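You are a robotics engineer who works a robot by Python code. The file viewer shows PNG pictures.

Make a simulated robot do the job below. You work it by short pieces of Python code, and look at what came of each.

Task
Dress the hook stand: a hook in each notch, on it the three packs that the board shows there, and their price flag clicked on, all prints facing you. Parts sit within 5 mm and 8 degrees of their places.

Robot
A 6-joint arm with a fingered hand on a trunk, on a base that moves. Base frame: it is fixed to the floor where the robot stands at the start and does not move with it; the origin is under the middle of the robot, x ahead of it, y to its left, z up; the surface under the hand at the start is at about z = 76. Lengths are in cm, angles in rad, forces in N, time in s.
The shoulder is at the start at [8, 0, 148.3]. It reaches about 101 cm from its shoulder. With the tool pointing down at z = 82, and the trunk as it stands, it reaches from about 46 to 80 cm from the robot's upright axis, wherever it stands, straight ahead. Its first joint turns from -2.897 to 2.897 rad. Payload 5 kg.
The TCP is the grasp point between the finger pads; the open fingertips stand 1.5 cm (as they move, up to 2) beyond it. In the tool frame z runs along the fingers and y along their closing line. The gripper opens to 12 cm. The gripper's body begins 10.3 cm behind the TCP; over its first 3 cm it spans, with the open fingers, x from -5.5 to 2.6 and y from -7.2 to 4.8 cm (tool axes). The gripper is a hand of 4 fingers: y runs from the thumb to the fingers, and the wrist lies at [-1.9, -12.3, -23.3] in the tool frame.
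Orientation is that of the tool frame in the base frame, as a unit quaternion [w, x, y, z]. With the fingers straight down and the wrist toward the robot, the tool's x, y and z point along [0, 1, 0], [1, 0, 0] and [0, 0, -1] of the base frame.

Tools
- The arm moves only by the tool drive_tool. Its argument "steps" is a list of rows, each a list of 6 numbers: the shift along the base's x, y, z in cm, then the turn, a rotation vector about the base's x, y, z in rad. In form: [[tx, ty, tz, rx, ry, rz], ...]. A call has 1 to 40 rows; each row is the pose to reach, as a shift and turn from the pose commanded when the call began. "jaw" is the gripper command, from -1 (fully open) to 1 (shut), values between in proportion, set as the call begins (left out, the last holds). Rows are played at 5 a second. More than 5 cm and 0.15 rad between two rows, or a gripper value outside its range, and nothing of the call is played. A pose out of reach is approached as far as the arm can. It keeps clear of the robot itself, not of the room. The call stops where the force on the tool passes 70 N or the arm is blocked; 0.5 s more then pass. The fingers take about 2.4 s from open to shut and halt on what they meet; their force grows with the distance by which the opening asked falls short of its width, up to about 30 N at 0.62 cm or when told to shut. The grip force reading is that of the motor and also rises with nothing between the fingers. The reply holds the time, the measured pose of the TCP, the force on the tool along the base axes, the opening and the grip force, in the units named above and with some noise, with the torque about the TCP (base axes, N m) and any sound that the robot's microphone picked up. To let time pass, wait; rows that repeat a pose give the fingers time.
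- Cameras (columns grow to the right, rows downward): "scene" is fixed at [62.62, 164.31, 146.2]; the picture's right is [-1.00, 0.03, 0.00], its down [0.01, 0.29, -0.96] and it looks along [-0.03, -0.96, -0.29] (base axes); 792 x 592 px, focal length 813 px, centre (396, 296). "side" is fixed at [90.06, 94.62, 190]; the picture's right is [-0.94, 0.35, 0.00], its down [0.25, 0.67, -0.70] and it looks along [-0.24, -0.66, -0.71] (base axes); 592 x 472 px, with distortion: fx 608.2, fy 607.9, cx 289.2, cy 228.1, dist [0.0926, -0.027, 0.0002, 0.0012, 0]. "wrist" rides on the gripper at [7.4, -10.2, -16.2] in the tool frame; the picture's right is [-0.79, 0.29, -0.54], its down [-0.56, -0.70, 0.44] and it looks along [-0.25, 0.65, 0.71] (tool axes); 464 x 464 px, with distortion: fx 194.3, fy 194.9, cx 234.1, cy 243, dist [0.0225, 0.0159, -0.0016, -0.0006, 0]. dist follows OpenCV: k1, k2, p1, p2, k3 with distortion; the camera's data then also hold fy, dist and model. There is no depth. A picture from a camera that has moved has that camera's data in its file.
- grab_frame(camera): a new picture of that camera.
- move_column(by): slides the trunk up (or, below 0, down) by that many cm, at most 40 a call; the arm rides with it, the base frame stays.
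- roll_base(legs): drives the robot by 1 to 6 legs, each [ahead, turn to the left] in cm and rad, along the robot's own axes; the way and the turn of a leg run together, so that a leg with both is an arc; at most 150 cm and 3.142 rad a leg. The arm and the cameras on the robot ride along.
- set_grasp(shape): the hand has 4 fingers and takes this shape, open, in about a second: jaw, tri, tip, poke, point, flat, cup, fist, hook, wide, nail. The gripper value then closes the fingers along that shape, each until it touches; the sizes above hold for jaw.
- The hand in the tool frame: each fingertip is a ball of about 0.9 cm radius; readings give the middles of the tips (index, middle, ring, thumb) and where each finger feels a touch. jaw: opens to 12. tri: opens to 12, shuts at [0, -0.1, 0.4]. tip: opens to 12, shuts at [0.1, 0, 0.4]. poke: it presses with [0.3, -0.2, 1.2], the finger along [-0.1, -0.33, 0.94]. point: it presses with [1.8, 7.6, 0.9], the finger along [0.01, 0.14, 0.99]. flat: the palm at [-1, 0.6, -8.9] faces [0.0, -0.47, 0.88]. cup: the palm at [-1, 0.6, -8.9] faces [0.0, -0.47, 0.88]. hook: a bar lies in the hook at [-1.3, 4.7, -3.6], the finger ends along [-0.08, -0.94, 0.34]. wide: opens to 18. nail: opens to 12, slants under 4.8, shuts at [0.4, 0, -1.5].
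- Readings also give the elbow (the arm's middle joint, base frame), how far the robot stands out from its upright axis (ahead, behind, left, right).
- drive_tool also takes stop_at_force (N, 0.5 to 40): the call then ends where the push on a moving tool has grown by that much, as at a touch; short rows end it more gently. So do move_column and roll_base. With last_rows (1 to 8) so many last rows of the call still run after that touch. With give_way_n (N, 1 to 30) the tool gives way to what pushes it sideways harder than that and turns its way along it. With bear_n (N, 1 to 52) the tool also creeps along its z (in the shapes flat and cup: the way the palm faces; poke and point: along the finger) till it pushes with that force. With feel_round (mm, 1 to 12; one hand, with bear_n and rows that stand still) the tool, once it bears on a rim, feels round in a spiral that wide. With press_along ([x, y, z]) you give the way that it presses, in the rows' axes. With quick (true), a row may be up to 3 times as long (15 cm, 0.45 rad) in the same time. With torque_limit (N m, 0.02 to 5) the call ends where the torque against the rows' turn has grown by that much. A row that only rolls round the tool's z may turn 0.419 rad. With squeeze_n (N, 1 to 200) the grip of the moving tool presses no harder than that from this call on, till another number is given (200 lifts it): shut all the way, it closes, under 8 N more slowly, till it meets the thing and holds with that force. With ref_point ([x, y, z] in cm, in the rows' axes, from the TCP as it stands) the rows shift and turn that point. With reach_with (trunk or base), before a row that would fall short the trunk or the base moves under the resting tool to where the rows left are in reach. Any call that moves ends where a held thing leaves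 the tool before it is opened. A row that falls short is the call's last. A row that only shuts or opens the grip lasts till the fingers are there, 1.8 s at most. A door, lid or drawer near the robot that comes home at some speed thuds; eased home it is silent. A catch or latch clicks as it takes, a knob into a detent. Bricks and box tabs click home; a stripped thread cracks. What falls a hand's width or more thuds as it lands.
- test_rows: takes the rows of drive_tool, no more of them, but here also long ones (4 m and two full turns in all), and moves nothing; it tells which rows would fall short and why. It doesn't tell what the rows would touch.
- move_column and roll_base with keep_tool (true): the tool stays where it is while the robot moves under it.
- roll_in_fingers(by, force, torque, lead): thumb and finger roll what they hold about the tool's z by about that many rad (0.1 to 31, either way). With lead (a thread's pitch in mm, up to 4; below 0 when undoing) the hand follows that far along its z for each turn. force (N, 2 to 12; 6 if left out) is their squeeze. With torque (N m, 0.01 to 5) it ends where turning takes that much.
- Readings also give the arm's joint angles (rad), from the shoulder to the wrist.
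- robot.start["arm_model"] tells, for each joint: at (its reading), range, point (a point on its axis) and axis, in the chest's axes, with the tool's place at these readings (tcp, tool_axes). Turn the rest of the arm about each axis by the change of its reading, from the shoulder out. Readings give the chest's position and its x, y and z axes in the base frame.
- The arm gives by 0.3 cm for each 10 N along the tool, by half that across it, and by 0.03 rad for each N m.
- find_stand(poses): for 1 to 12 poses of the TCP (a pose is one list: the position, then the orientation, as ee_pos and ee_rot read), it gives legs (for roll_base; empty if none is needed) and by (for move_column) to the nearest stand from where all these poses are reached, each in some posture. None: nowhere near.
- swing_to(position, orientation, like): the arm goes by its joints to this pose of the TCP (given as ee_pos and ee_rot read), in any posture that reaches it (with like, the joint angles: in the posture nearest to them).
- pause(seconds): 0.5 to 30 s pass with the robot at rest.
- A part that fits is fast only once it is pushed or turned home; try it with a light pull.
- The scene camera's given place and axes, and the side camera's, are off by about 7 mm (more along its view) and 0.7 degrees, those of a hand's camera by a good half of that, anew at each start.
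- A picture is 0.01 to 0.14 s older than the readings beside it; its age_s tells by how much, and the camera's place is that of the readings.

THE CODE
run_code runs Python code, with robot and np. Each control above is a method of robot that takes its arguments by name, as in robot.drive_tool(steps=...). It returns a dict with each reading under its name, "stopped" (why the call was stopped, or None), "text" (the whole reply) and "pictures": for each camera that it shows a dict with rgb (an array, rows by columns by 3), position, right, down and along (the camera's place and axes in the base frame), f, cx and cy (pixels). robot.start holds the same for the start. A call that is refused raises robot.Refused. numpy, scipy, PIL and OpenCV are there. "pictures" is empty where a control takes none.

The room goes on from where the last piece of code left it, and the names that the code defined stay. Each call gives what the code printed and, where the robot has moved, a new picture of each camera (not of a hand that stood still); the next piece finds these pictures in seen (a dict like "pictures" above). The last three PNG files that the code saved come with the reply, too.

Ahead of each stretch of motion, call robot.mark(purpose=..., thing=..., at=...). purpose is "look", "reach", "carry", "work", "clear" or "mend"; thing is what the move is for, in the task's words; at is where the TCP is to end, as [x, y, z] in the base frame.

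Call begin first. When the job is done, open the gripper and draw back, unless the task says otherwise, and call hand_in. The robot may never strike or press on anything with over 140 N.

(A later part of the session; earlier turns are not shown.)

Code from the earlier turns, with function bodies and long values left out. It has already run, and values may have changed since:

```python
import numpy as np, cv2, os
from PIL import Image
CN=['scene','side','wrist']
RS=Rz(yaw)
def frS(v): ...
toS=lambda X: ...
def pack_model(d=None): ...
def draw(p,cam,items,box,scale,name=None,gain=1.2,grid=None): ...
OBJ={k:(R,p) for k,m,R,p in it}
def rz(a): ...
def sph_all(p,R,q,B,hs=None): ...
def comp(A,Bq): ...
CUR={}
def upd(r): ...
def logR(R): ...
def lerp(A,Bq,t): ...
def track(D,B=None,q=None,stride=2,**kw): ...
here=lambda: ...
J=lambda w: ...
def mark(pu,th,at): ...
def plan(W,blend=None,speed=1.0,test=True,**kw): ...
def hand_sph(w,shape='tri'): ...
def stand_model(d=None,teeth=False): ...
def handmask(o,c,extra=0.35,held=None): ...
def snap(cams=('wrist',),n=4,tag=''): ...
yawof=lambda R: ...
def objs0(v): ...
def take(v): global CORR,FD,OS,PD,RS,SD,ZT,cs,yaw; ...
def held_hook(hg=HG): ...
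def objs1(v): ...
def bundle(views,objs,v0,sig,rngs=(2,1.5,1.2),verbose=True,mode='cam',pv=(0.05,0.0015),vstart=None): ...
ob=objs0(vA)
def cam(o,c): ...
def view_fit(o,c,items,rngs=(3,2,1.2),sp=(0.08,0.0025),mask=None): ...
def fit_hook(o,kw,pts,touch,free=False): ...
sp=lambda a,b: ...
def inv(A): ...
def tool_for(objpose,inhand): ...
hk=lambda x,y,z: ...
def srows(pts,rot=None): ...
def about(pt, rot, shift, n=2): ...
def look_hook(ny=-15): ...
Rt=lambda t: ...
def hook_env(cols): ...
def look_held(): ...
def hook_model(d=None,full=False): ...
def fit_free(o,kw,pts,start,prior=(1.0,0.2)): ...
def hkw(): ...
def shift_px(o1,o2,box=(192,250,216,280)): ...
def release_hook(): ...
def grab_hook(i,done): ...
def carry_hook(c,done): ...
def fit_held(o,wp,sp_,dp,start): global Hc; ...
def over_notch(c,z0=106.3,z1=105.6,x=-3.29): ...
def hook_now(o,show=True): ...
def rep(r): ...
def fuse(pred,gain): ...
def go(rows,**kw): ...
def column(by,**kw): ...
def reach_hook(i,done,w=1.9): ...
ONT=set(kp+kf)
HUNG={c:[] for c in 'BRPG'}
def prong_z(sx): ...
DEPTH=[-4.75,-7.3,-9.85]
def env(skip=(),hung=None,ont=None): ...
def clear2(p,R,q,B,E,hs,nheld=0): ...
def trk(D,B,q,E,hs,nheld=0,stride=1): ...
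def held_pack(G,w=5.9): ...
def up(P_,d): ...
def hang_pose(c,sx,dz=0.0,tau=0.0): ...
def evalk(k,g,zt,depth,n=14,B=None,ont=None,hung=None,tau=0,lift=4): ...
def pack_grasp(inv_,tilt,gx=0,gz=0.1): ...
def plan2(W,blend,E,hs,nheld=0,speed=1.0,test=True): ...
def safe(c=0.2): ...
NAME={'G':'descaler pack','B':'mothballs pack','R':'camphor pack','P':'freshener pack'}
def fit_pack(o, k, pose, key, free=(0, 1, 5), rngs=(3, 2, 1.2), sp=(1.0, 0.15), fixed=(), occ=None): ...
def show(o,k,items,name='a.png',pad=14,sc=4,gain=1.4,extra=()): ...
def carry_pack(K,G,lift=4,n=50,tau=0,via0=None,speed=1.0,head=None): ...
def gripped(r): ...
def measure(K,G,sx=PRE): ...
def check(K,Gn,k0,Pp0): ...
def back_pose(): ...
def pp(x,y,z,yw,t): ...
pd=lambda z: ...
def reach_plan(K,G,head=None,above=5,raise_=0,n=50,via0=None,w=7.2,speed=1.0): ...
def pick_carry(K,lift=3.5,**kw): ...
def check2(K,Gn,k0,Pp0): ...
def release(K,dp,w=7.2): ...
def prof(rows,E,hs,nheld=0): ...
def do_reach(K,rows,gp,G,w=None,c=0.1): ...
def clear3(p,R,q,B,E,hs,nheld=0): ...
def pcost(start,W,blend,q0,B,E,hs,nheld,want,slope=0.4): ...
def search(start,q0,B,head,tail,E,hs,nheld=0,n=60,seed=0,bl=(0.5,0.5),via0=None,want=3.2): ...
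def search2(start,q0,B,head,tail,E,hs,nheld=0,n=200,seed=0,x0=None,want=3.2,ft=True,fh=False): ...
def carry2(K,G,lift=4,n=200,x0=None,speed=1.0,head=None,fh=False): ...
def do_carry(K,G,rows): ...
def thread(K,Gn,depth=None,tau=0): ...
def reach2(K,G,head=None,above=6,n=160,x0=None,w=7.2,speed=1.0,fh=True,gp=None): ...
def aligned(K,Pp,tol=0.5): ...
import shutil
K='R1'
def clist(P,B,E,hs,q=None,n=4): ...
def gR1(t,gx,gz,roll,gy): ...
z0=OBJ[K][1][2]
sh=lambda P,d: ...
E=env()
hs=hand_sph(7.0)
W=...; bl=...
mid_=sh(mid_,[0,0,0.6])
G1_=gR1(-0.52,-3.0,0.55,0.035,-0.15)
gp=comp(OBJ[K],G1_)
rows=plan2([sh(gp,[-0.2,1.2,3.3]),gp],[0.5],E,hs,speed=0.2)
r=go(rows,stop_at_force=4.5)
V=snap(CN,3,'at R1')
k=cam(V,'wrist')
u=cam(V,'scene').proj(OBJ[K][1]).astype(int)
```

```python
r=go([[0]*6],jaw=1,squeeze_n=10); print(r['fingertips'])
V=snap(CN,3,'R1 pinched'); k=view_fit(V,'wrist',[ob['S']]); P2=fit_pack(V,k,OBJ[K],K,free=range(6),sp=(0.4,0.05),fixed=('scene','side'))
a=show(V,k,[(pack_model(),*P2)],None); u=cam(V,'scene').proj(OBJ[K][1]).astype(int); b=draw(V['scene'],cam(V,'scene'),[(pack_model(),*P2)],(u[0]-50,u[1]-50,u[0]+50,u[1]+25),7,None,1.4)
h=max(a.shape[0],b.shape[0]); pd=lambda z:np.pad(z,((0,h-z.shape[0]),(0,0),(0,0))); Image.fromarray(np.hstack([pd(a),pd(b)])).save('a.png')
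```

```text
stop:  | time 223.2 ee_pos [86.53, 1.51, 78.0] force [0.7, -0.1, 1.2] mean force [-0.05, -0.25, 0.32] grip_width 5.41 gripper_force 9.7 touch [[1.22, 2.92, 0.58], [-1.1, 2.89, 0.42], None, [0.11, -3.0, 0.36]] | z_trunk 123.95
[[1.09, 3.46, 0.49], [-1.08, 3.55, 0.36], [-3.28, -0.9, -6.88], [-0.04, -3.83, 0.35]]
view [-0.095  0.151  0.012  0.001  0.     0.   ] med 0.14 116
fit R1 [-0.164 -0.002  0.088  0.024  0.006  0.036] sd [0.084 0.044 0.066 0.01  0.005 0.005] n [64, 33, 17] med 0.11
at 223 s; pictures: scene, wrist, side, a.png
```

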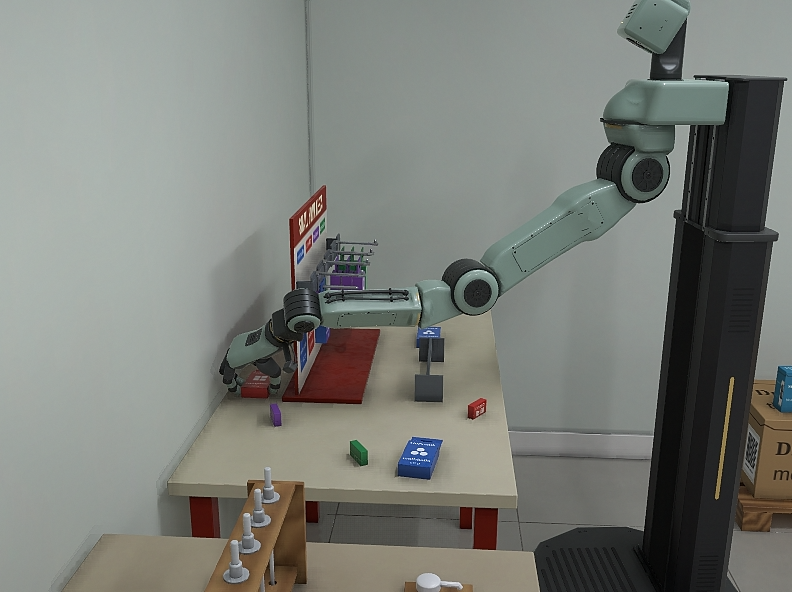

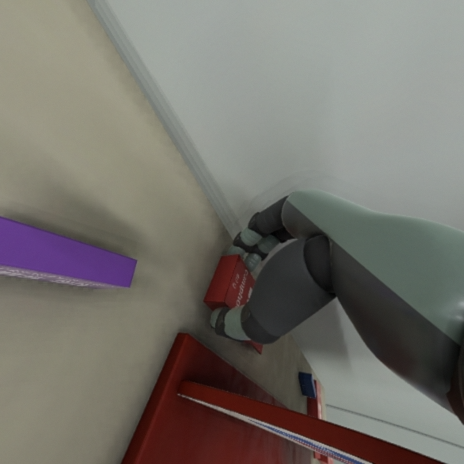

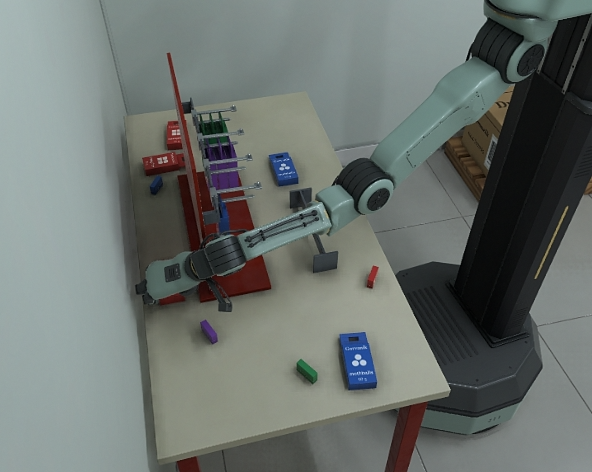

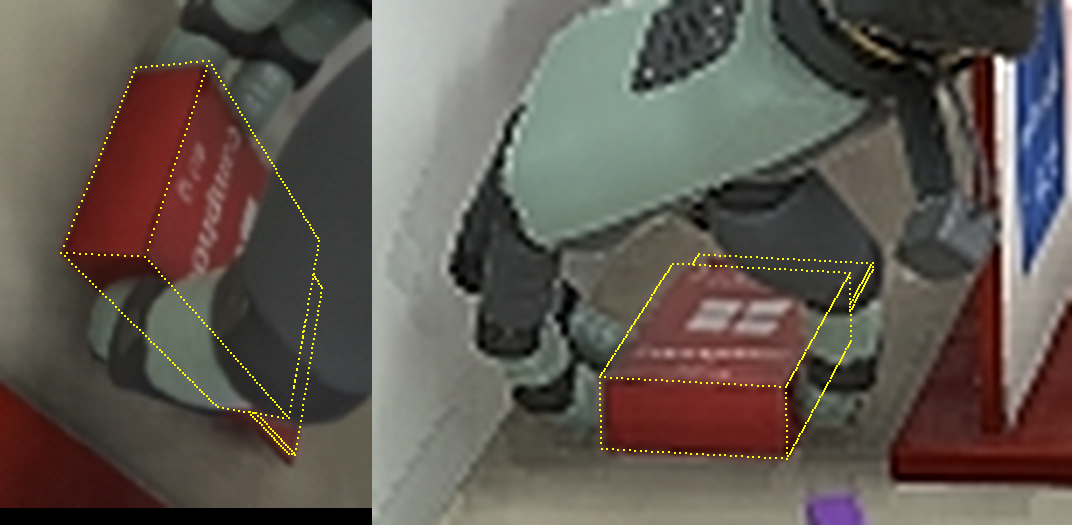

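```python
Ga=comp(inv(P2),here()); hs,nhd=held_pack(Ga); E=env(ont=ONT-{K})
Pt=(RS@rz(-1.25),frS([-11,34,z0])); T=comp(Pt,Ga); H1=sh(here(),[-0.3,2.5,3.2])
rows=plan2([H1],[],E,hs,nhd,speed=0.5); prof(rows,E,hs,nhd); safe(0.2)
mark('carry',NAME['R'],T[1]); r=go(rows); ONT.discard(K)
V=snap(CN,3,'R1 lifted'); k=view_fit(V,'wrist',[ob['S']]); P3=fit_pack(V,k,comp(here(),inv(Ga)),K,free=range(6),sp=(0.4,0.05),fixed=('scene','side'))
a=show(V,k,[(pack_model(),*P3)],None); u=cam(V,'scene').proj(P3[1]).astype(int); b=draw(V['scene'],cam(V,'scene'),[(pack_model(),*P3)],(u[0]-50,u[1]-40,u[0]+50,u[1]+35),7,None,1.4)
h=max(a.shape[0],b.shape[0]); pd=lambda z:np.pad(z,((0,h-z.shape[0]),(0,0),(0,0))); Image.fromarray(np.hstack([pd(a),pd(b)])).save('a.png')
```

```text
4 rows {'joint': (0.408, 2, 0.0), 'clear': (0.76, 'wall/7', 0.0), 'mid': 0.8, 'sing': 1.12, 'q': array([-0.23,  0.91,  0.77, -0.7 , -1.2 ,  0.3 ]), 'score': 0.3022080450630318}
[10 20 79] 0.8 wall/7 | [10 21 80] 0.9 wall/7 | [10 22 81] 1.0 wall/7 | [10 22 81] 1.1 wall/7
stop:  | time 224.5 ee_pos [86.62, 3.93, 81.19] force [0.0, -0.1, 0.0] grip_width 5.26 gripper_force 10.0 touch [[1.11, 2.69, 0.42], [-1.18, 2.8, 0.51], None, [0.08, -3.0, 0.26]] | z_trunk 123.95
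view [-0.085  0.166  0.008  0.001  0.001  0.001] med 0.15 136
fit R1 [ 0.021  0.03  -0.116  0.006  0.031 -0.004] sd [0.083 0.038 0.067 0.011 0.006 0.004] n [64, 33, 20] med 0.13
at 224 s; pictures: scene, wrist, side, a.png
```

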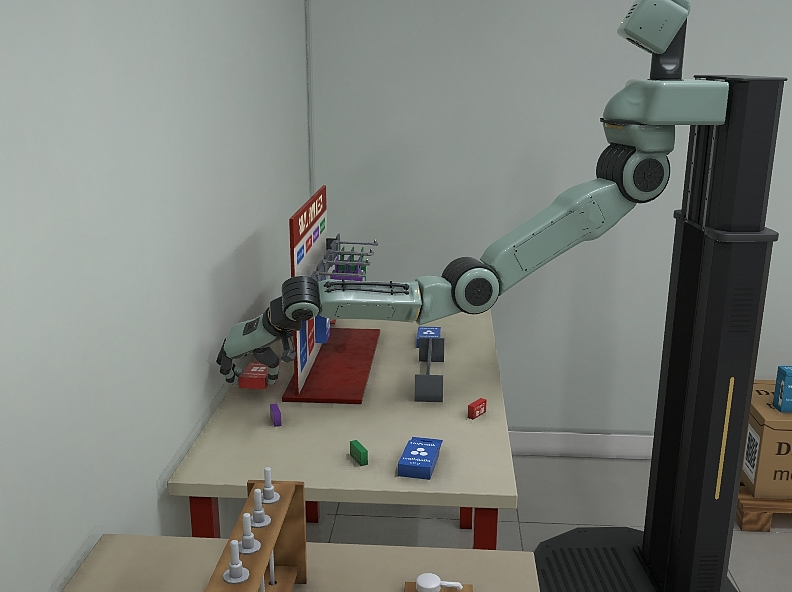

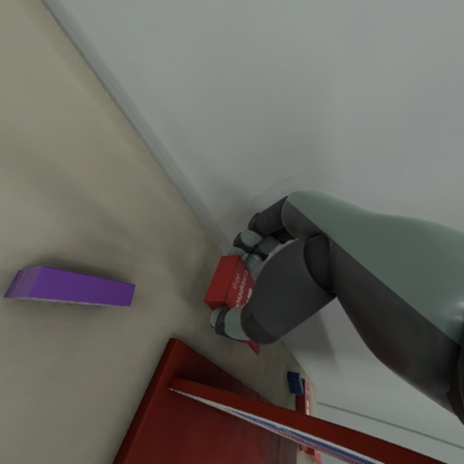

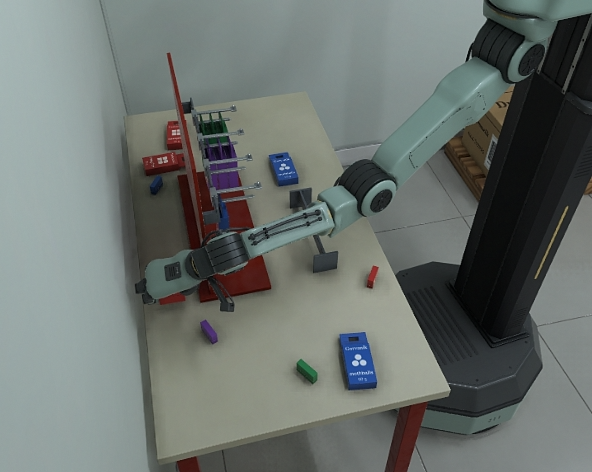

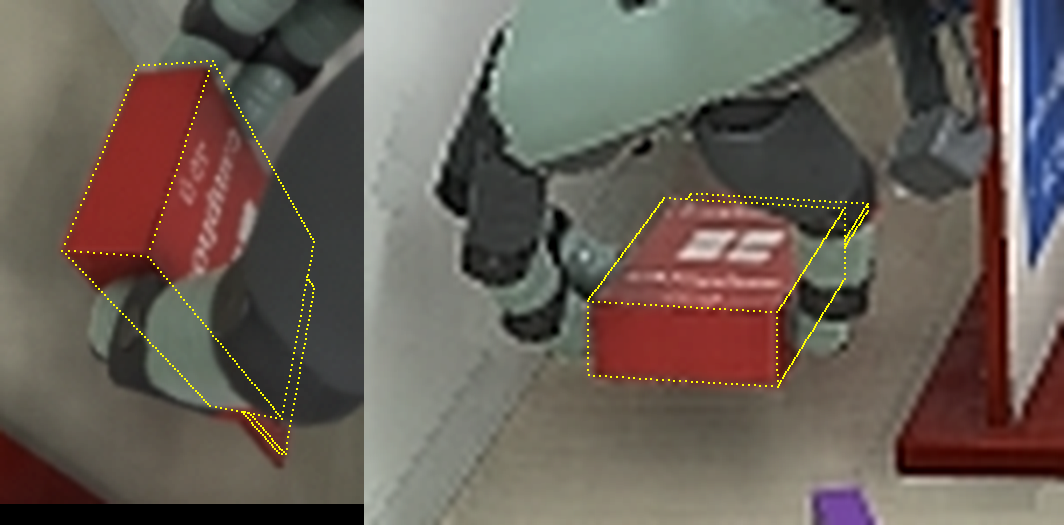

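```python
Gb=comp(inv(P3),here()); Gm=lerp(Ga,Gb,0.5); hs,nhd=held_pack(Gb); E=env()
T=up(comp(Pt,Gm),0.1)
W,bl=search2(here(),CUR['q'],CUR['B'],[sh(here(),[-1.5,12,3.5])],[up(T,5),T],E,hs,nhd,n=220,ft=False,fh=True,want=2.8,x0=[0,4,1,0,0,0])
rows=plan2(W,bl,E,hs,nhd,speed=0.75); prof(rows,E,hs,nhd)
```

```text
cost 0.02 [ 1.75  1.96  0.27  0.02 -0.    0.01  0.    0.    0.    0.    0.    0.   -0.17 -0.43  0.33  0.03 -0.29  0.1 ]
14 rows {'joint': (0.456, 4, 0.86), 'clear': (1.03, 'wall/7', 0.0), 'mid': 2.9, 'sing': 1.17, 'q': array([-0.57,  0.43,  1.56, -0.66, -1.48,  0.09]), 'score': 1.1767203815449552}
[ 9 23 81] 1.2 wall/7 | [ 9 25 82] 1.8 wall/7 | [ 9 28 83] 2.6 wall/7 | [ 8 31 84] 3.2 fP/15 | [ 7 34 85] 3.3 fP/34 | [ 4 36 85] 3.2 board/41 | [ 1 37 84] 3.1 board/41 | [-2 37 84] 3.2 fP/37 | [-5 37 84] 4.4 fP/37 | [-8 37 83] 5.5 self | [-11  37  82] 4.7 plate/41 | [-12  37  80] 3.1 plate/41 | [-12  37  79] 2.0 table/36 | [-12  37  78] 1.4 table/36
at 224 s; pictures: scene, wrist, side
```

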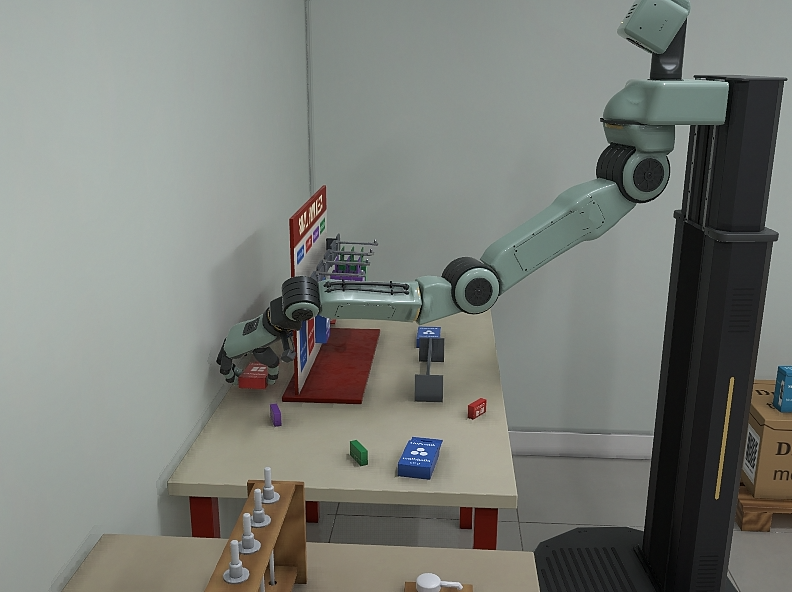

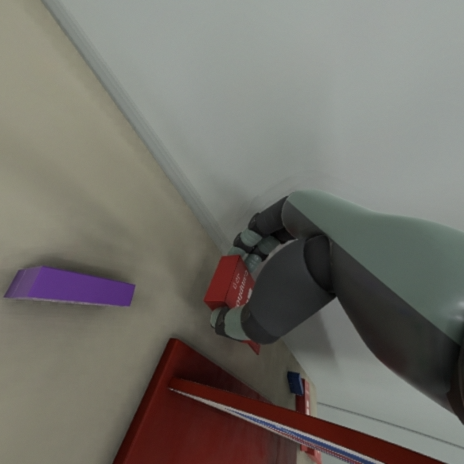

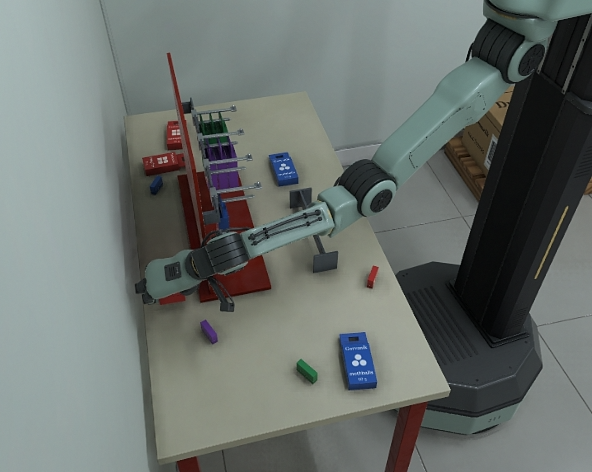

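```python
safe(); r=go(rows); assert not r['stopped']
V=snap(CN,3,'R1 down'); k=view_fit(V,'wrist',[ob['S']]); P3=fit_pack(V,k,comp(here(),inv(Gb)),K,free=range(6),sp=(0.4,0.05),fixed=('scene','side'))
print(toS(P3[1]),logR(RS.T@P3[0]))
a=show(V,k,[(pack_model(),*P3)],None); out=[a]
for cn in ('scene','side'):
    u=cam(V,cn).proj(P3[1]).astype(int); out.append(draw(V[cn],cam(V,cn),[(pack_model(),*P3)],(u[0]-40,u[1]-40,u[0]+40,u[1]+35),7,None,1.4))
h=max(z.shape[0] for z in out); Image.fromarray(np.hstack([np.pad(z,((0,h-z.shape[0]),(0,0),(0,0))) for z in out])).save('a.png')
```

```text
stop:  | time 227.7 ee_pos [66.7, 21.05, 78.12] force [0.4, 0.5, 1.0] grip_width 5.2 gripper_force 10.1 touch [[1.24, 2.8, 0.76], [-1.1, 2.79, 0.42], None, [0.04, -3.03, 0.41]] | z_trunk 123.95
view [-0.047 -0.062  0.017  0.003  0.003 -0.002] med 0.11 112
fit R1 [ 0.069 -0.258  0.006 -0.019 -0.003 -0.011] sd [0.066 0.033 0.051 0.011 0.004 0.007] n [61, 32, 33] med 0.09
[-11.224  33.993  77.192] [-0.007  0.019 -1.263]
at 228 s; pictures: scene, wrist, side, a.png
```

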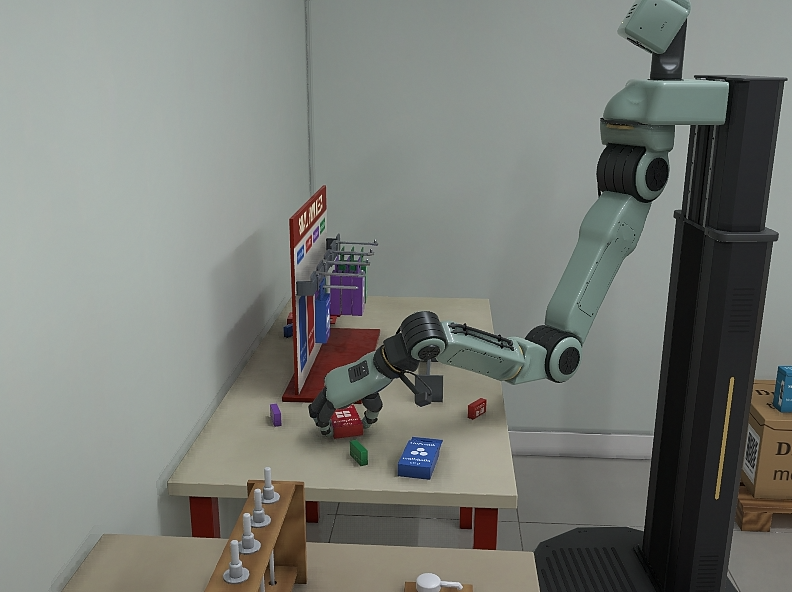

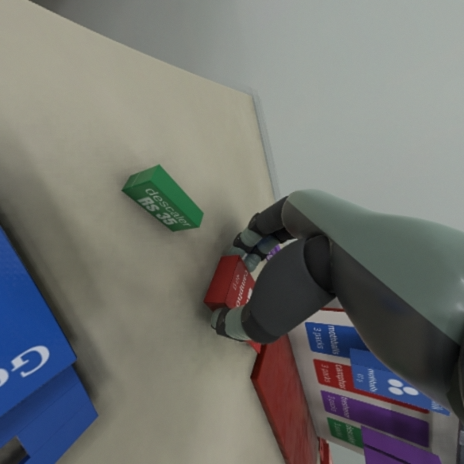

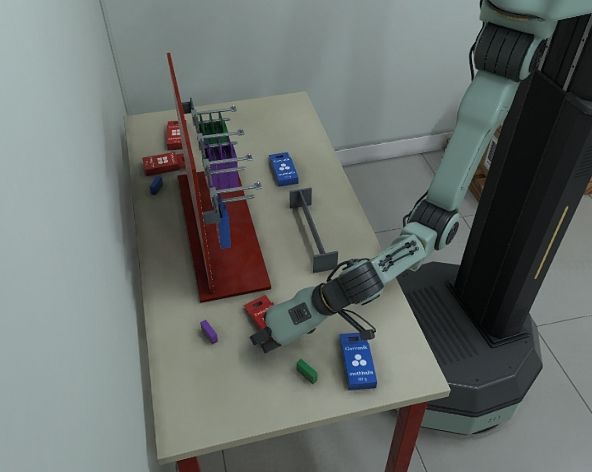

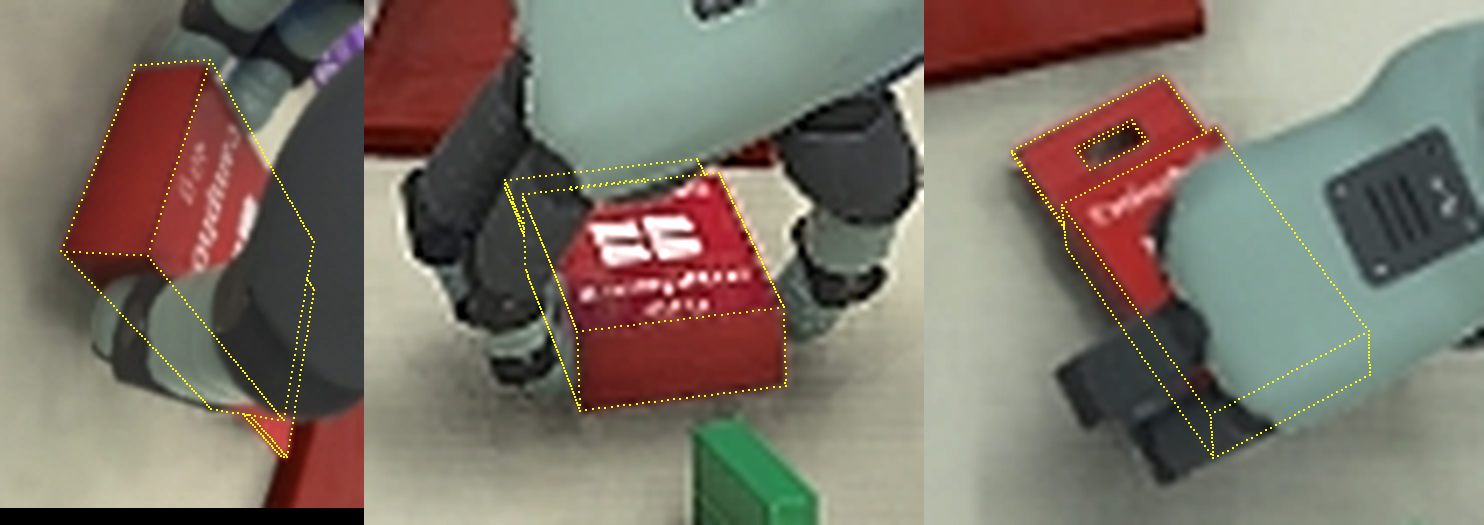

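```python
OBJ[K]=(RS@rz(yawof(RS.T@P3[0])),frS([*toS(P3[1])[:2],z0])); G=pack_grasp(1,0.08,0,0.35); gp=comp(OBJ[K],G)
E=env(); hs=hand_sph(7.2); rows=plan2([up(lerp(here(),gp,0.5),0.25),gp],[0.5],E,hs,speed=0.9); prof(rows,E,hs); safe(); ONT.add(K)
mark('reach',NAME['R'],gp[1]); r=go([[0]*6]+rows,jaw=J(7.2))
V=snap(CN,3,'R1 regrip'); k=view_fit(V,'wrist',[ob['S']]); OBJ[K]=fit_pack(V,k,OBJ[K],K,fixed=('scene','side'))
G=comp(inv(OBJ[K]),here()); print(G[1]); rows=carry2(K,G,lift=4,n=200,x0=[-6,0,0,0,0,0])
```

```text
9 rows {'joint': (0.526, 4, 0.23), 'clear': (2.34, 'table/0', 0.0), 'mid': 2.5, 'sing': 1.45, 'q': array([-0.24,  0.36,  1.74,  0.04, -1.45,  0.07]), 'score': 1.0080464518547751}
[-12  37  78] 2.4 table/0 | [-12  37  78] 2.4 table/0 | [-12  36  78] 2.5 table/0 | [-12  36  78] 2.6 table/0 | [-11  35  78] 2.7 table/0 | [-11  35  78] 2.7 table/0 | [-11  34  78] 2.6 table/5 | [-11  34  78] 2.5 table/5 | [-11  34  78] 2.5 table/5
stop:  | time 231.2 ee_pos [67.06, 17.5, 77.85] force [-0.9, -0.8, 0.5] grip_width 7.21 gripper_force 0.0 | z_trunk 123.95
view [-0.075 -0.007 -0.022  0.001  0.002 -0.001] med 0.09 53
fit R1 [-0.061 -0.092  0.     0.     0.    -0.015] sd [0.027 0.016 0.005] n [53, 77, 63] med 0.15
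[0.201 0.109 0.771]
cost 0.02 [-2.92  6.01 -2.3  -0.1  -0.06  0.25 -0.29 -0.32  1.71 -0.06 -0.02  0.01  0.    0.    0.    0.    0.    0.  ]
20 rows {'joint': (0.247, 2, 0.75), 'clear': (1.3, 'studR/42', 0.99), 'mid': 3.4, 'sing': 1.06, 'q': array([ 0.63, -0.02,  2.11,  1.3 , -1.27, -2.53]), 'score': 1.3537987865375531}
[-11  34  79] 2.3 table/44 | [-11  34  81] 3.6 plate/41 | [-12  33  82] 4.3 plate/41 | [-13  32  82] 4.8 table/44 | [-13  31  83] 4.8 table/44 | [-14  30  83] 4.7 table/44 | [-15  29  83] 4.7 table/44 | [-15  28  84] 4.6 self | [-16  27  84] 4.5 self | [-17  26  85] 4.4 self | [-17  24  86] 4.4 self | [-18  22  87] 3.6 rackL/45 | [-18  19  88] 4.2 column | [-18  16  89] 3.6 column | [-18  13  90] 3.5 prongB/43 | [-18  10  92] 3.6 studR/41 | [-18   7  93] 3.3 studR/41 | [-17   5  93] 2.8 studR/42 | [-16   5  93] 1.6 studR/42 | [-15   5  92] 1.3 studR/42
at 231 s; pictures: scene, wrist, side
```

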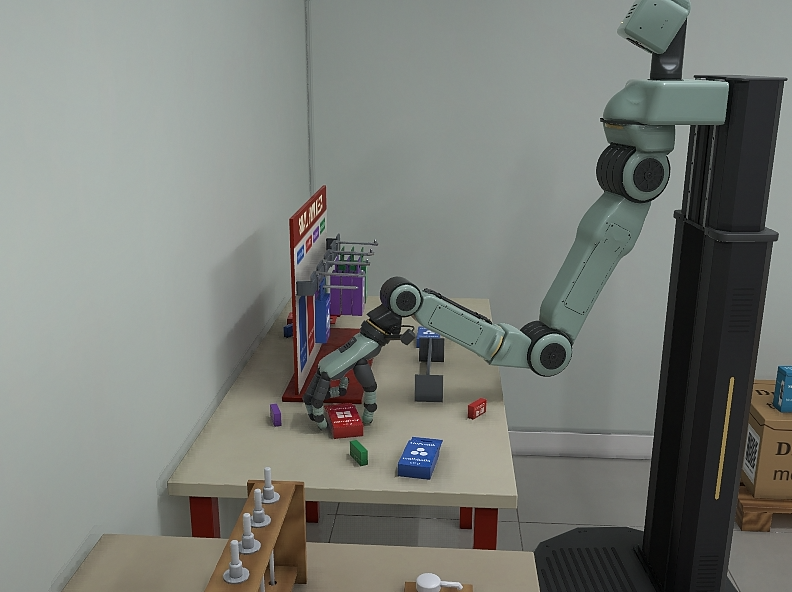

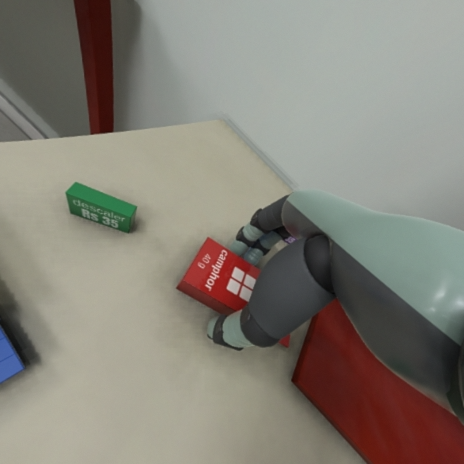

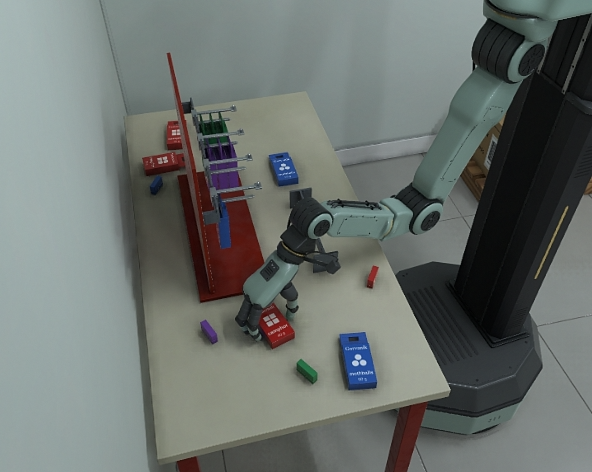

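```python
V,k,Pp,Gn=do_carry(K,G,rows); assert aligned(K,Pp)
```

```text
stop:  | time 232.5 ee_pos [67.07, 17.49, 77.85] force [-0.2, -0.3, -0.6] mean force [0.01, -0.11, -0.07] grip_width 5.41 gripper_force 11.9 touch [[1.04, 2.8, 0.29], [-1.07, 2.8, 0.41], None, [-0.04, -2.96, 0.26]] | z_trunk 123.95
stop:  | time 237.0 ee_pos [60.0, -10.48, 92.41] force [-0.4, 0.6, 0.0] grip_width 5.25 gripper_force 12.0 touch [[1.14, 2.77, 0.51], [-1.04, 2.67, 0.42], None, [-0.03, -3.04, 0.34]] | z_trunk 123.95
view [-0.111 -0.011 -0.103 -0.003  0.002  0.001] med 0.22 123
fit R1 [-0.289  0.043  0.259 -0.011 -0.008  0.006] sd [0.045 0.041 0.036 0.009 0.008 0.011] n [46, 39, 22] med 0.11
slot [-14.859   5.147  98.633] vs prong 5.02 98.95 turn [-0.009 -0.005 -0.012]
at 237 s; pictures: scene, wrist, side, a.png
```

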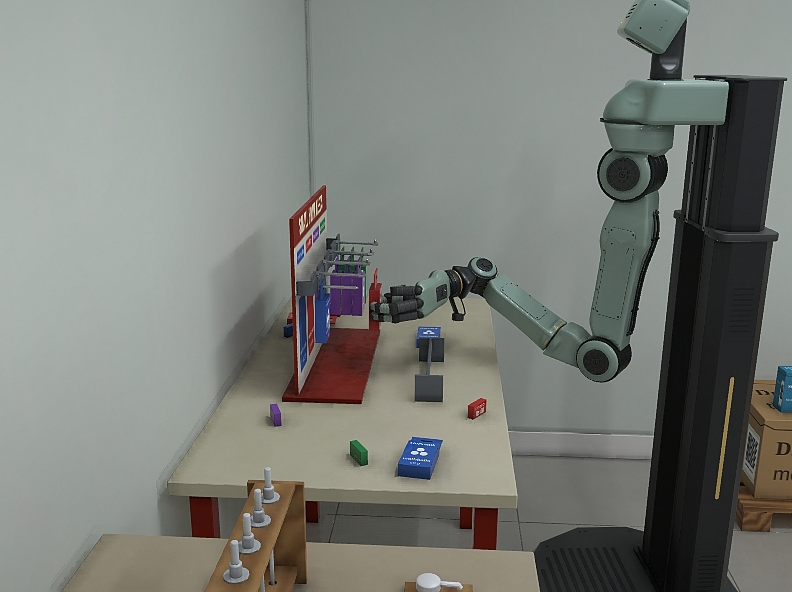

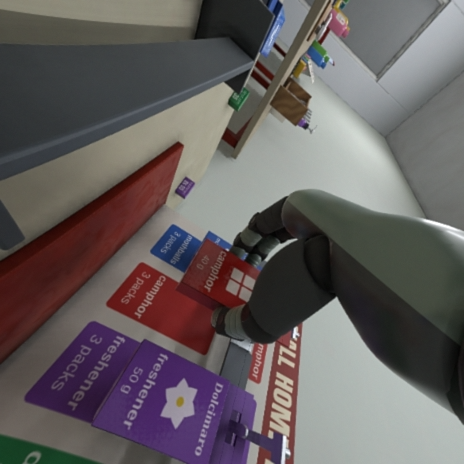

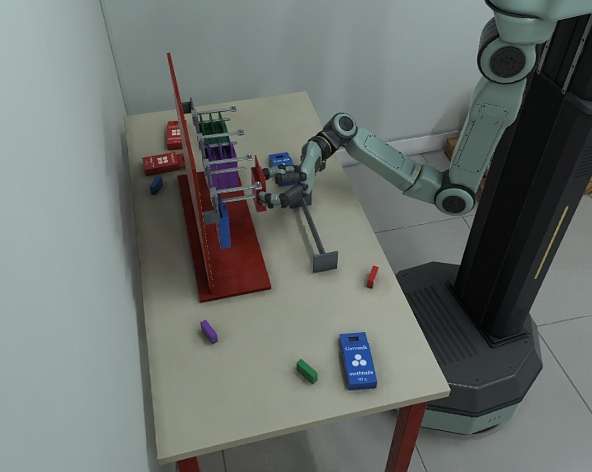

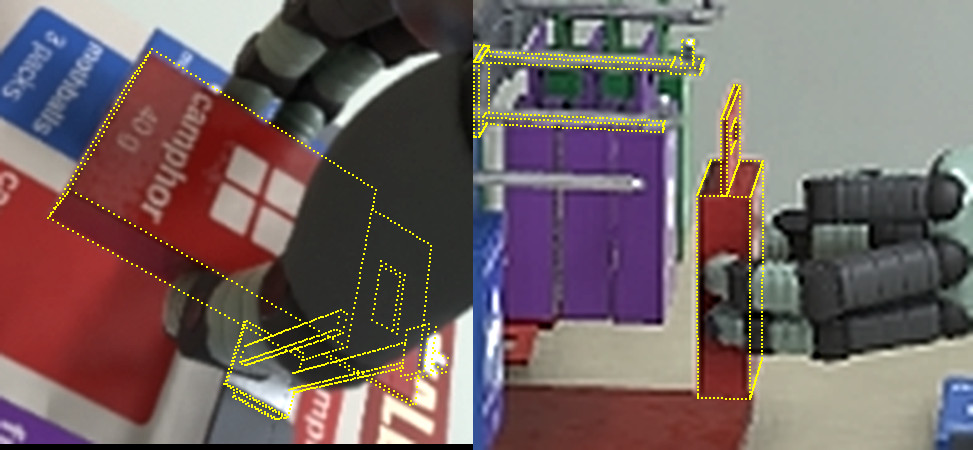

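```python
def thread(K,Gn,depth=None,tau=0,dz=-0.03):
    c=K[0]; depth=DEPTH[len(HUNG[c])] if depth is None else depth
    W=[comp(hang_pose(c,-13.4,dz,tau),Gn),comp(hang_pose(c,depth-0.25,dz),Gn),comp(hang_pose(c,depth,-0.2),Gn)]
    rows=plan2(W,[0.3,0.3],env(),hand_sph(5.9),speed=0.2); safe(0.1)
    r=go(rows,stop_at_force=3.5); return r,depth
r,dp=thread(K,Gn); s,P2=check2(K,Gn,k,Pp)
HG={'B':DEPTH[:1],'R':DEPTH[:1],'P':DEPTH,'G':DEPTH}
for g in ((1,0.1,0,0.35),(1,0.15,0,0.35)):
    evalk('B2',g,124,-7.3,n=6,lift=5,hung=HG)
```

```text
12 rows {'joint': (0.453, 2, 0.0), 'clear': (1.07, 'hungB/6', 0.95), 'mid': 1.2, 'sing': 1.17, 'q': array([ 0.52,  0.19,  1.85,  1.25, -1.17, -2.53]), 'score': 0.4873044258266949}
stop:  | time 241.5 ee_pos [69.98, -11.68, 92.61] force [-0.4, 0.2, 0.5] grip_width 5.2 gripper_force 12.1 touch [[1.17, 2.81, 0.52], [-1.08, 2.69, 0.35], None, [-0.04, -2.99, 0.28]] | z_trunk 123.95
fit R1 [-0.226 -0.061  0.084 -0.024  0.003  0.005] sd [0.049 0.041 0.046 0.009 0.01  0.012] n [52, 34, 7] med 0.09
slot [-4.693  4.917 98.872] prong z 99.13 turn [-0.001 -0.002 -0.021]
124 B2 (1, 0.1, 0, 0.35) pick 2.48 table/5 [ 1.85 -1.68] rows 18 (0.197, 2, 0.69) (1.3, 'studB/42', 0.99) 0.91 [ 0.35 -0.11  2.2   1.11 -1.04 -2.41] | in: (0.363, 2, 0.0) (1.44, 'hungB/5', 0.9) 0.99
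124 B2 (1, 0.15, 0, 0.35) pick 2.42 table/5 [ 1.87 -1.65] rows 18 (0.192, 2, 0.69) (1.3, 'studB/42', 0.99) 0.98 [ 0.34 -0.1   2.22  1.06 -1.08 -2.32] | in: (0.344, 2, 0.0) (1.4, 'hungB/5', 0.9) 1.04
at 241 s; pictures: scene, wrist, side, a.png
```

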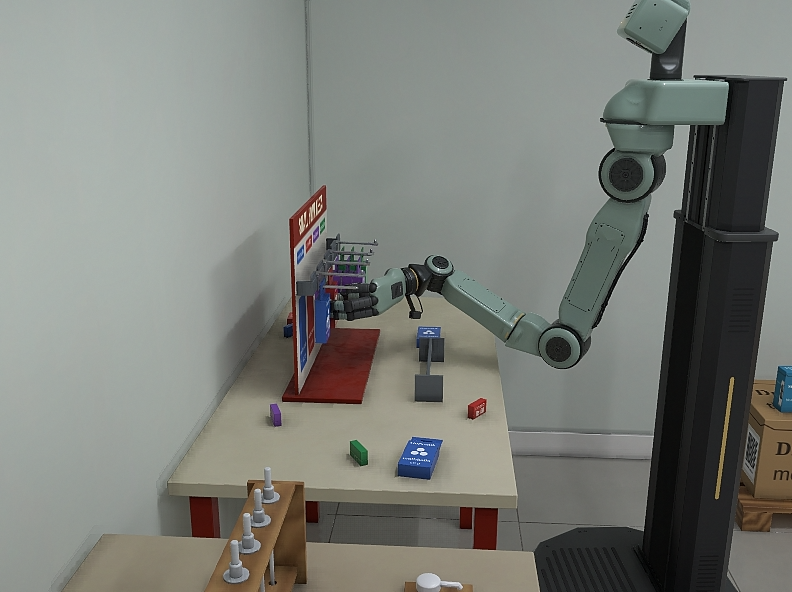

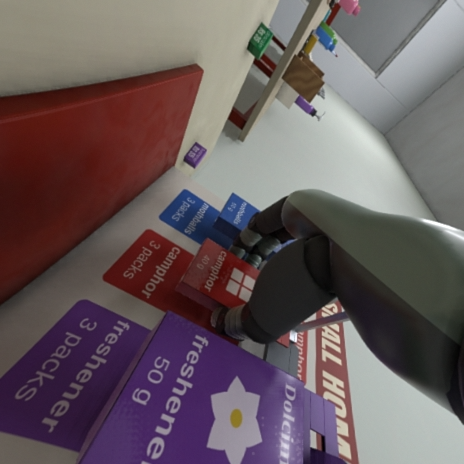

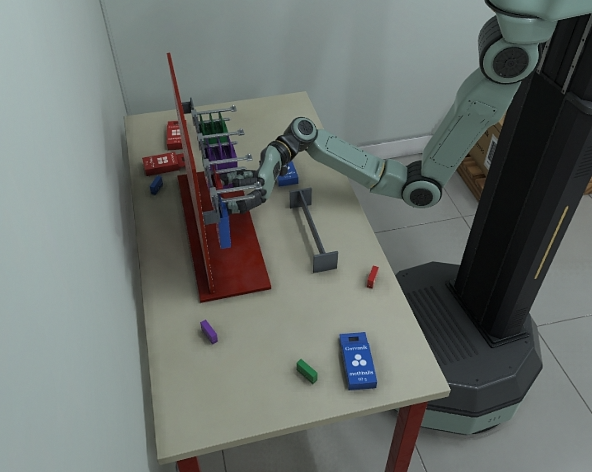

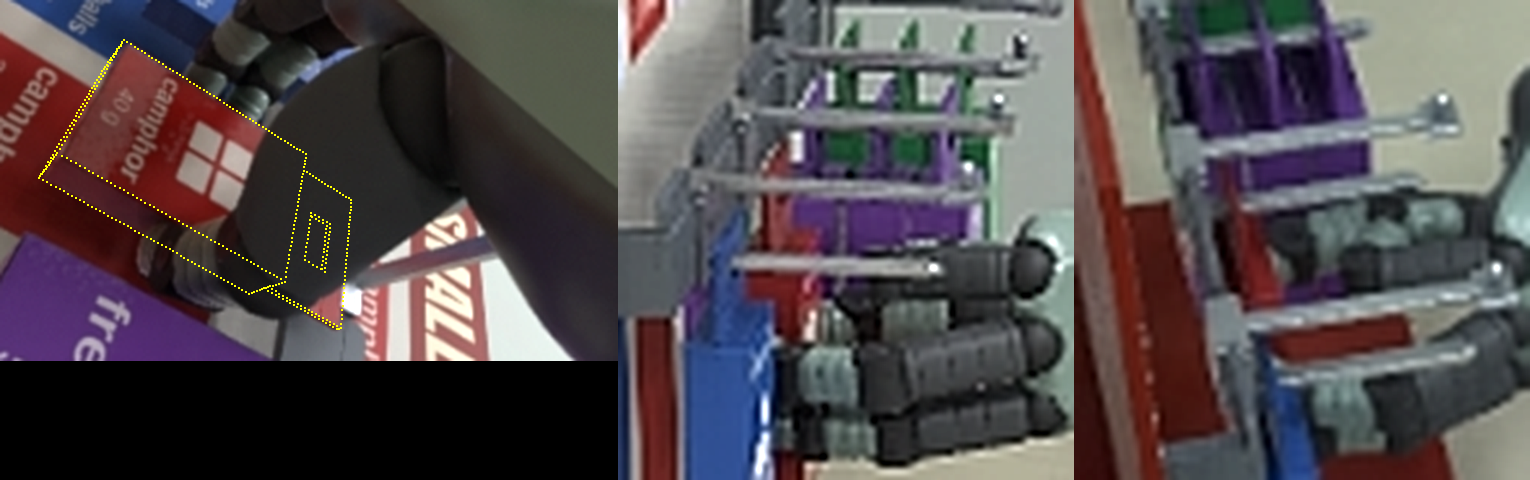

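```python
r=release(K,dp)
K='B2'; G=pack_grasp(1,0.1,0,0.35)
rows,gp=reach2(K,G,fh=False,n=180)
```

```text
stop:  | time 243.0 ee_pos [69.95, -11.69, 92.62] force [0.0, 0.5, -0.3] mean force [0.14, -0.04, -0.06] grip_width 7.18 gripper_force 0.0 | z_trunk 123.95
cost 0.54 [ 3.5  -4.36  0.77 -0.1   0.07  0.29  0.    0.    0.    0.    0.    0.    0.    0.    0.    0.    0.    0.  ]
23 rows {'joint': (0.154, 2, 0.43), 'clear': (0.63, 'B2/15', 0.99), 'mid': 3.5, 'sing': 1.09, 'q': array([-0.79,  0.29,  1.85, -0.51, -1.68,  0.91]), 'score': 1.0266666666666666}
[-6  5 93] 0.7 hungR/15 | [-8  5 93] 1.6 prongR/11 | [-12   5  93] 1.9 hungP/15 | [-16   6  92] 4.2 rackR/30 | [-18   9  92] 5.1 column | [-19  11  91] 3.8 column | [-19  14  91] 3.5 column | [-19  17  90] 3.9 column | [-19  19  90] 4.4 self | [-20  22  89] 4.4 self | [-20  24  89] 4.6 self | [-21  27  88] 4.9 rackL/15 | [-21  30  88] 5.1 self | [-22  32  87] 5.3 self | [-23  35  87] 5.5 self | [-23  38  86] 5.7 self | [-24  40  85] 5.9 self | [-25  43  85] 4.8 B2/15 | [-26  45  84] 3.8 B2/15 | [-26  48  82] 3.0 B2/15 | [-27  48  80] 1.3 B2/15 | [-27  48  79] 0.6 B2/15 | [-27  48  78] 0.6 B2/15
at 243 s; pictures: scene, wrist, side
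```

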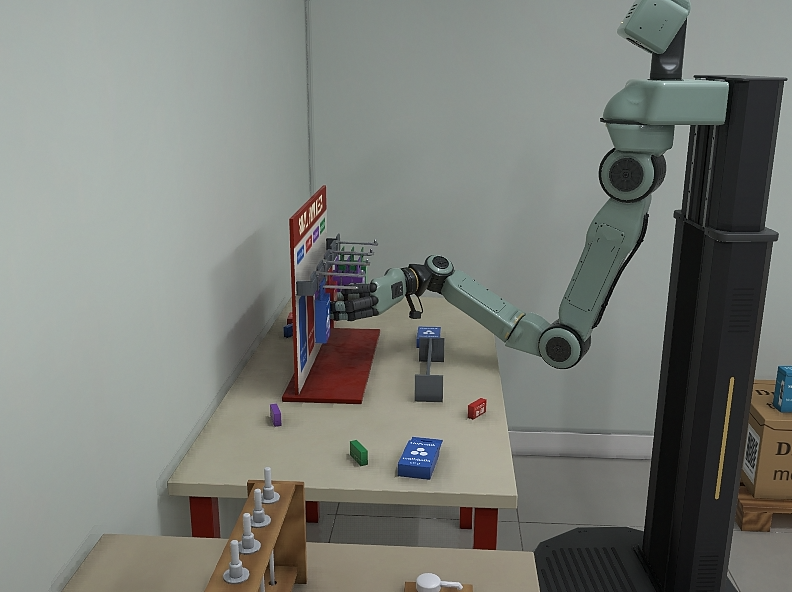

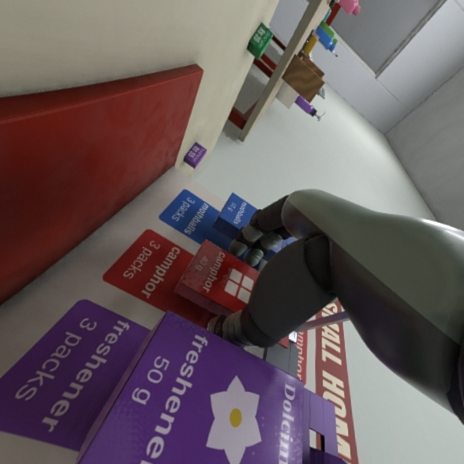

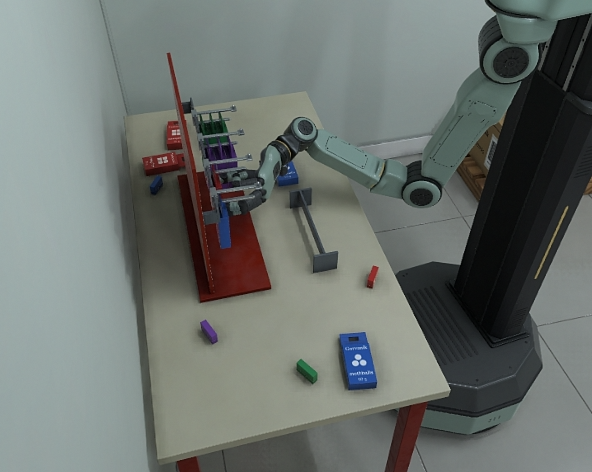

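```python
do_reach(K,rows,gp,G)
G=comp(inv(OBJ[K]),here()); rows=carry2(K,G,lift=5,n=200)
```

```text
stop:  | time 247.9 ee_pos [53.36, 33.65, 77.81] force [-0.3, -0.1, 0.1] grip_width 7.2 gripper_force 0.0 | z_trunk 123.95
grasp error [ 0.011  0.006 -0.019]
cost 0.04 [ 3.46 -6.16 -0.57  0.1   0.12  0.2   1.14 -0.45 -0.34  0.11  0.1  -0.11  0.    0.    0.    0.    0.    0.  ]
21 rows {'joint': (0.2, 2, 0.65), 'clear': (1.3, 'studB/42', 0.99), 'mid': 2.6, 'sing': 0.93, 'q': array([ 0.34, -0.11,  2.2 ,  1.11, -1.04, -2.41]), 'score': 1.0359359396189263}
[-27  48  79] 2.3 table/44 | [-26  48  81] 4.5 table/44 | [-26  46  82] 5.1 fG/0 | [-25  43  83] 5.5 fG/46 | [-24  41  84] 6.1 self | [-23  38  85] 6.0 self | [-22  35  85] 5.8 self | [-21  33  86] 5.7 self | [-21  30  86] 5.5 self | [-20  28  87] 5.3 rackL/15 | [-19  26  88] 4.6 rackL/15 | [-19  24  88] 4.5 rackL/45 | [-19  22  89] 3.9 rackL/45 | [-18  20  90] 3.7 column | [-18  19  90] 2.9 column | [-18  17  91] 2.6 column | [-17  16  92] 2.4 studB/43 | [-17  15  92] 2.1 studB/43 | [-16  15  92] 1.7 studB/42 | [-16  15  92] 1.4 studB/42 | [-15  15  92] 1.3 studB/42
at 248 s; pictures: scene, wrist, side
```

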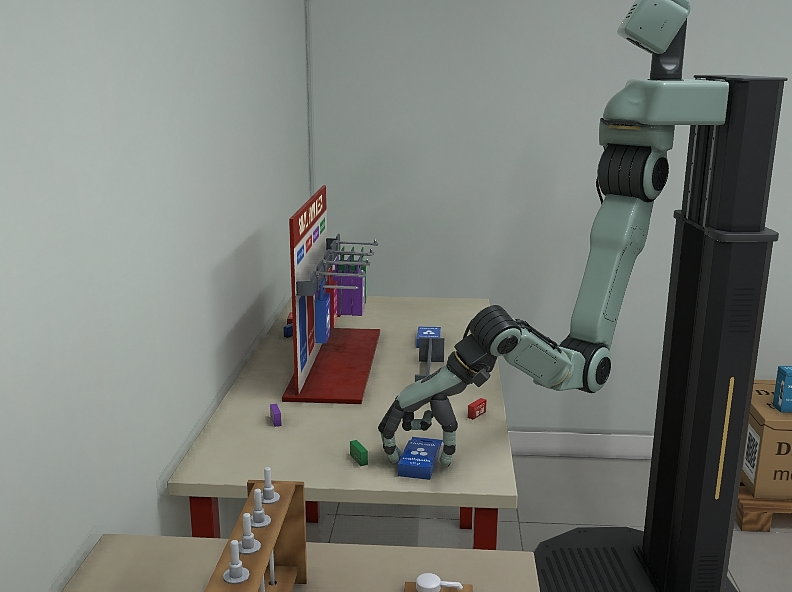

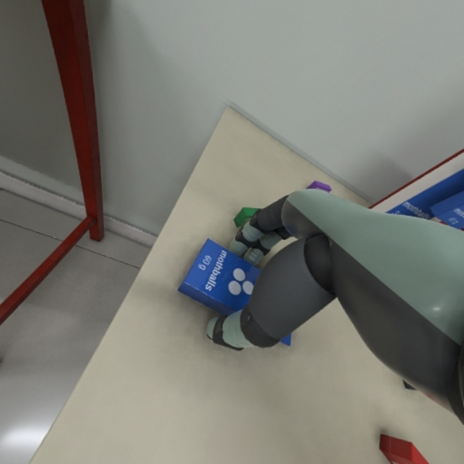

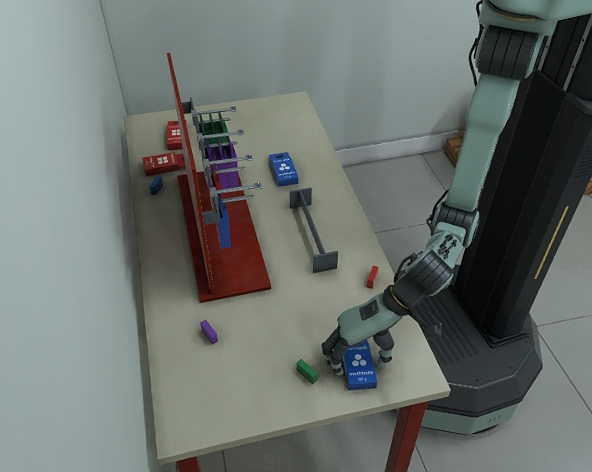

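```python
V,k,Pp,Gn=do_carry(K,G,rows); assert aligned(K,Pp)
shutil.copy('a.png','b.png')
r,dp=thread(K,Gn); s,P2=check2(K,Gn,k,Pp)
HG={'B':DEPTH[:2],'R':DEPTH[:1],'P':DEPTH,'G':DEPTH}
for g in ((1,0.05,0,0.35),(1,0.15,0,0.35)):
    evalk('B3',g,124,-9.85,n=6,lift=5,hung=HG)
```

```text
stop:  | time 249.2 ee_pos [53.33, 33.63, 77.83] force [-0.7, -0.1, -0.1] mean force [0.03, -0.08, -0.05] grip_width 5.28 gripper_force 11.8 touch [[1.08, 2.8, 0.49], [-1.14, 2.81, 0.51], None, [0.0, -3.06, 0.34]] | z_trunk 123.95
stop:  | time 253.8 ee_pos [60.95, -0.56, 92.37] force [-0.5, -0.5, -0.4] grip_width 5.14 gripper_force 11.8 touch [[1.15, 2.73, 0.54], [-1.11, 2.73, 0.39], None, [-0.02, -3.03, 0.4]] | z_trunk 123.95
view [-0.19   0.044 -0.08  -0.     0.     0.002] med 0.15 102
fit B2 [-0.228 -0.018  0.016 -0.007 -0.021  0.005] sd [0.03  0.033 0.036 0.008 0.008 0.009] n [53, 40, 27] med 0.13
slot [-14.778  15.053  98.754] vs prong 15.05 98.95 turn [-0.003 -0.02  -0.006]
9 rows {'joint': (0.36, 2, 0.0), 'clear': (0.99, 'hungB/5', 0.95), 'mid': 1.2, 'sing': 1.02, 'q': array([ 0.3 ,  0.07,  2.02,  1.07, -1.02, -2.37]), 'score': 0.48024560955742646}
stop:  | time 257.3 ee_pos [68.25, -1.31, 92.56] force [0.0, 0.3, -1.2] grip_width 5.15 gripper_force 12.6 touch [[1.11, 2.67, 0.41], [-1.02, 2.75, 0.53], None, [0.0, -2.97, 0.35]] | z_trunk 123.95
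fit B2 [-0.002 -0.079  0.138 -0.013 -0.009 -0.014] sd [0.03  0.033 0.034 0.007 0.008 0.01 ] n [52, 50, 30] med 0.2
slot [-7.404 14.869 98.991] prong z 99.07 turn [ 0.01  -0.014 -0.012]
124 B3 (1, 0.05, 0, 0.35) pick 2.53 table/5 [ 1.97 -1.7 ] rows 17 (0.229, 4, 0.08) (0.2, 'rackR/44', 0.39) 1.0 [ 0.35 -0.13  2.18  1.17 -1.   -2.5 ] | in: (0.385, 2, 0.0) (1.14, 'rack/30', 0.86) 0.97
124 B3 (1, 0.15, 0, 0.35) pick 2.42 table/5 [ 1.91 -1.73] rows 17 (0.198, 4, 0.08) (0.19, 'rackR/44', 0.39) 1.08 [ 0.34 -0.1   2.22  1.06 -1.08 -2.32] | in: (0.344, 2, 0.0) (1.4, 'hungB/5', 0.86) 1.05
at 257 s; pictures: scene, wrist, side, b.png, a.png
```

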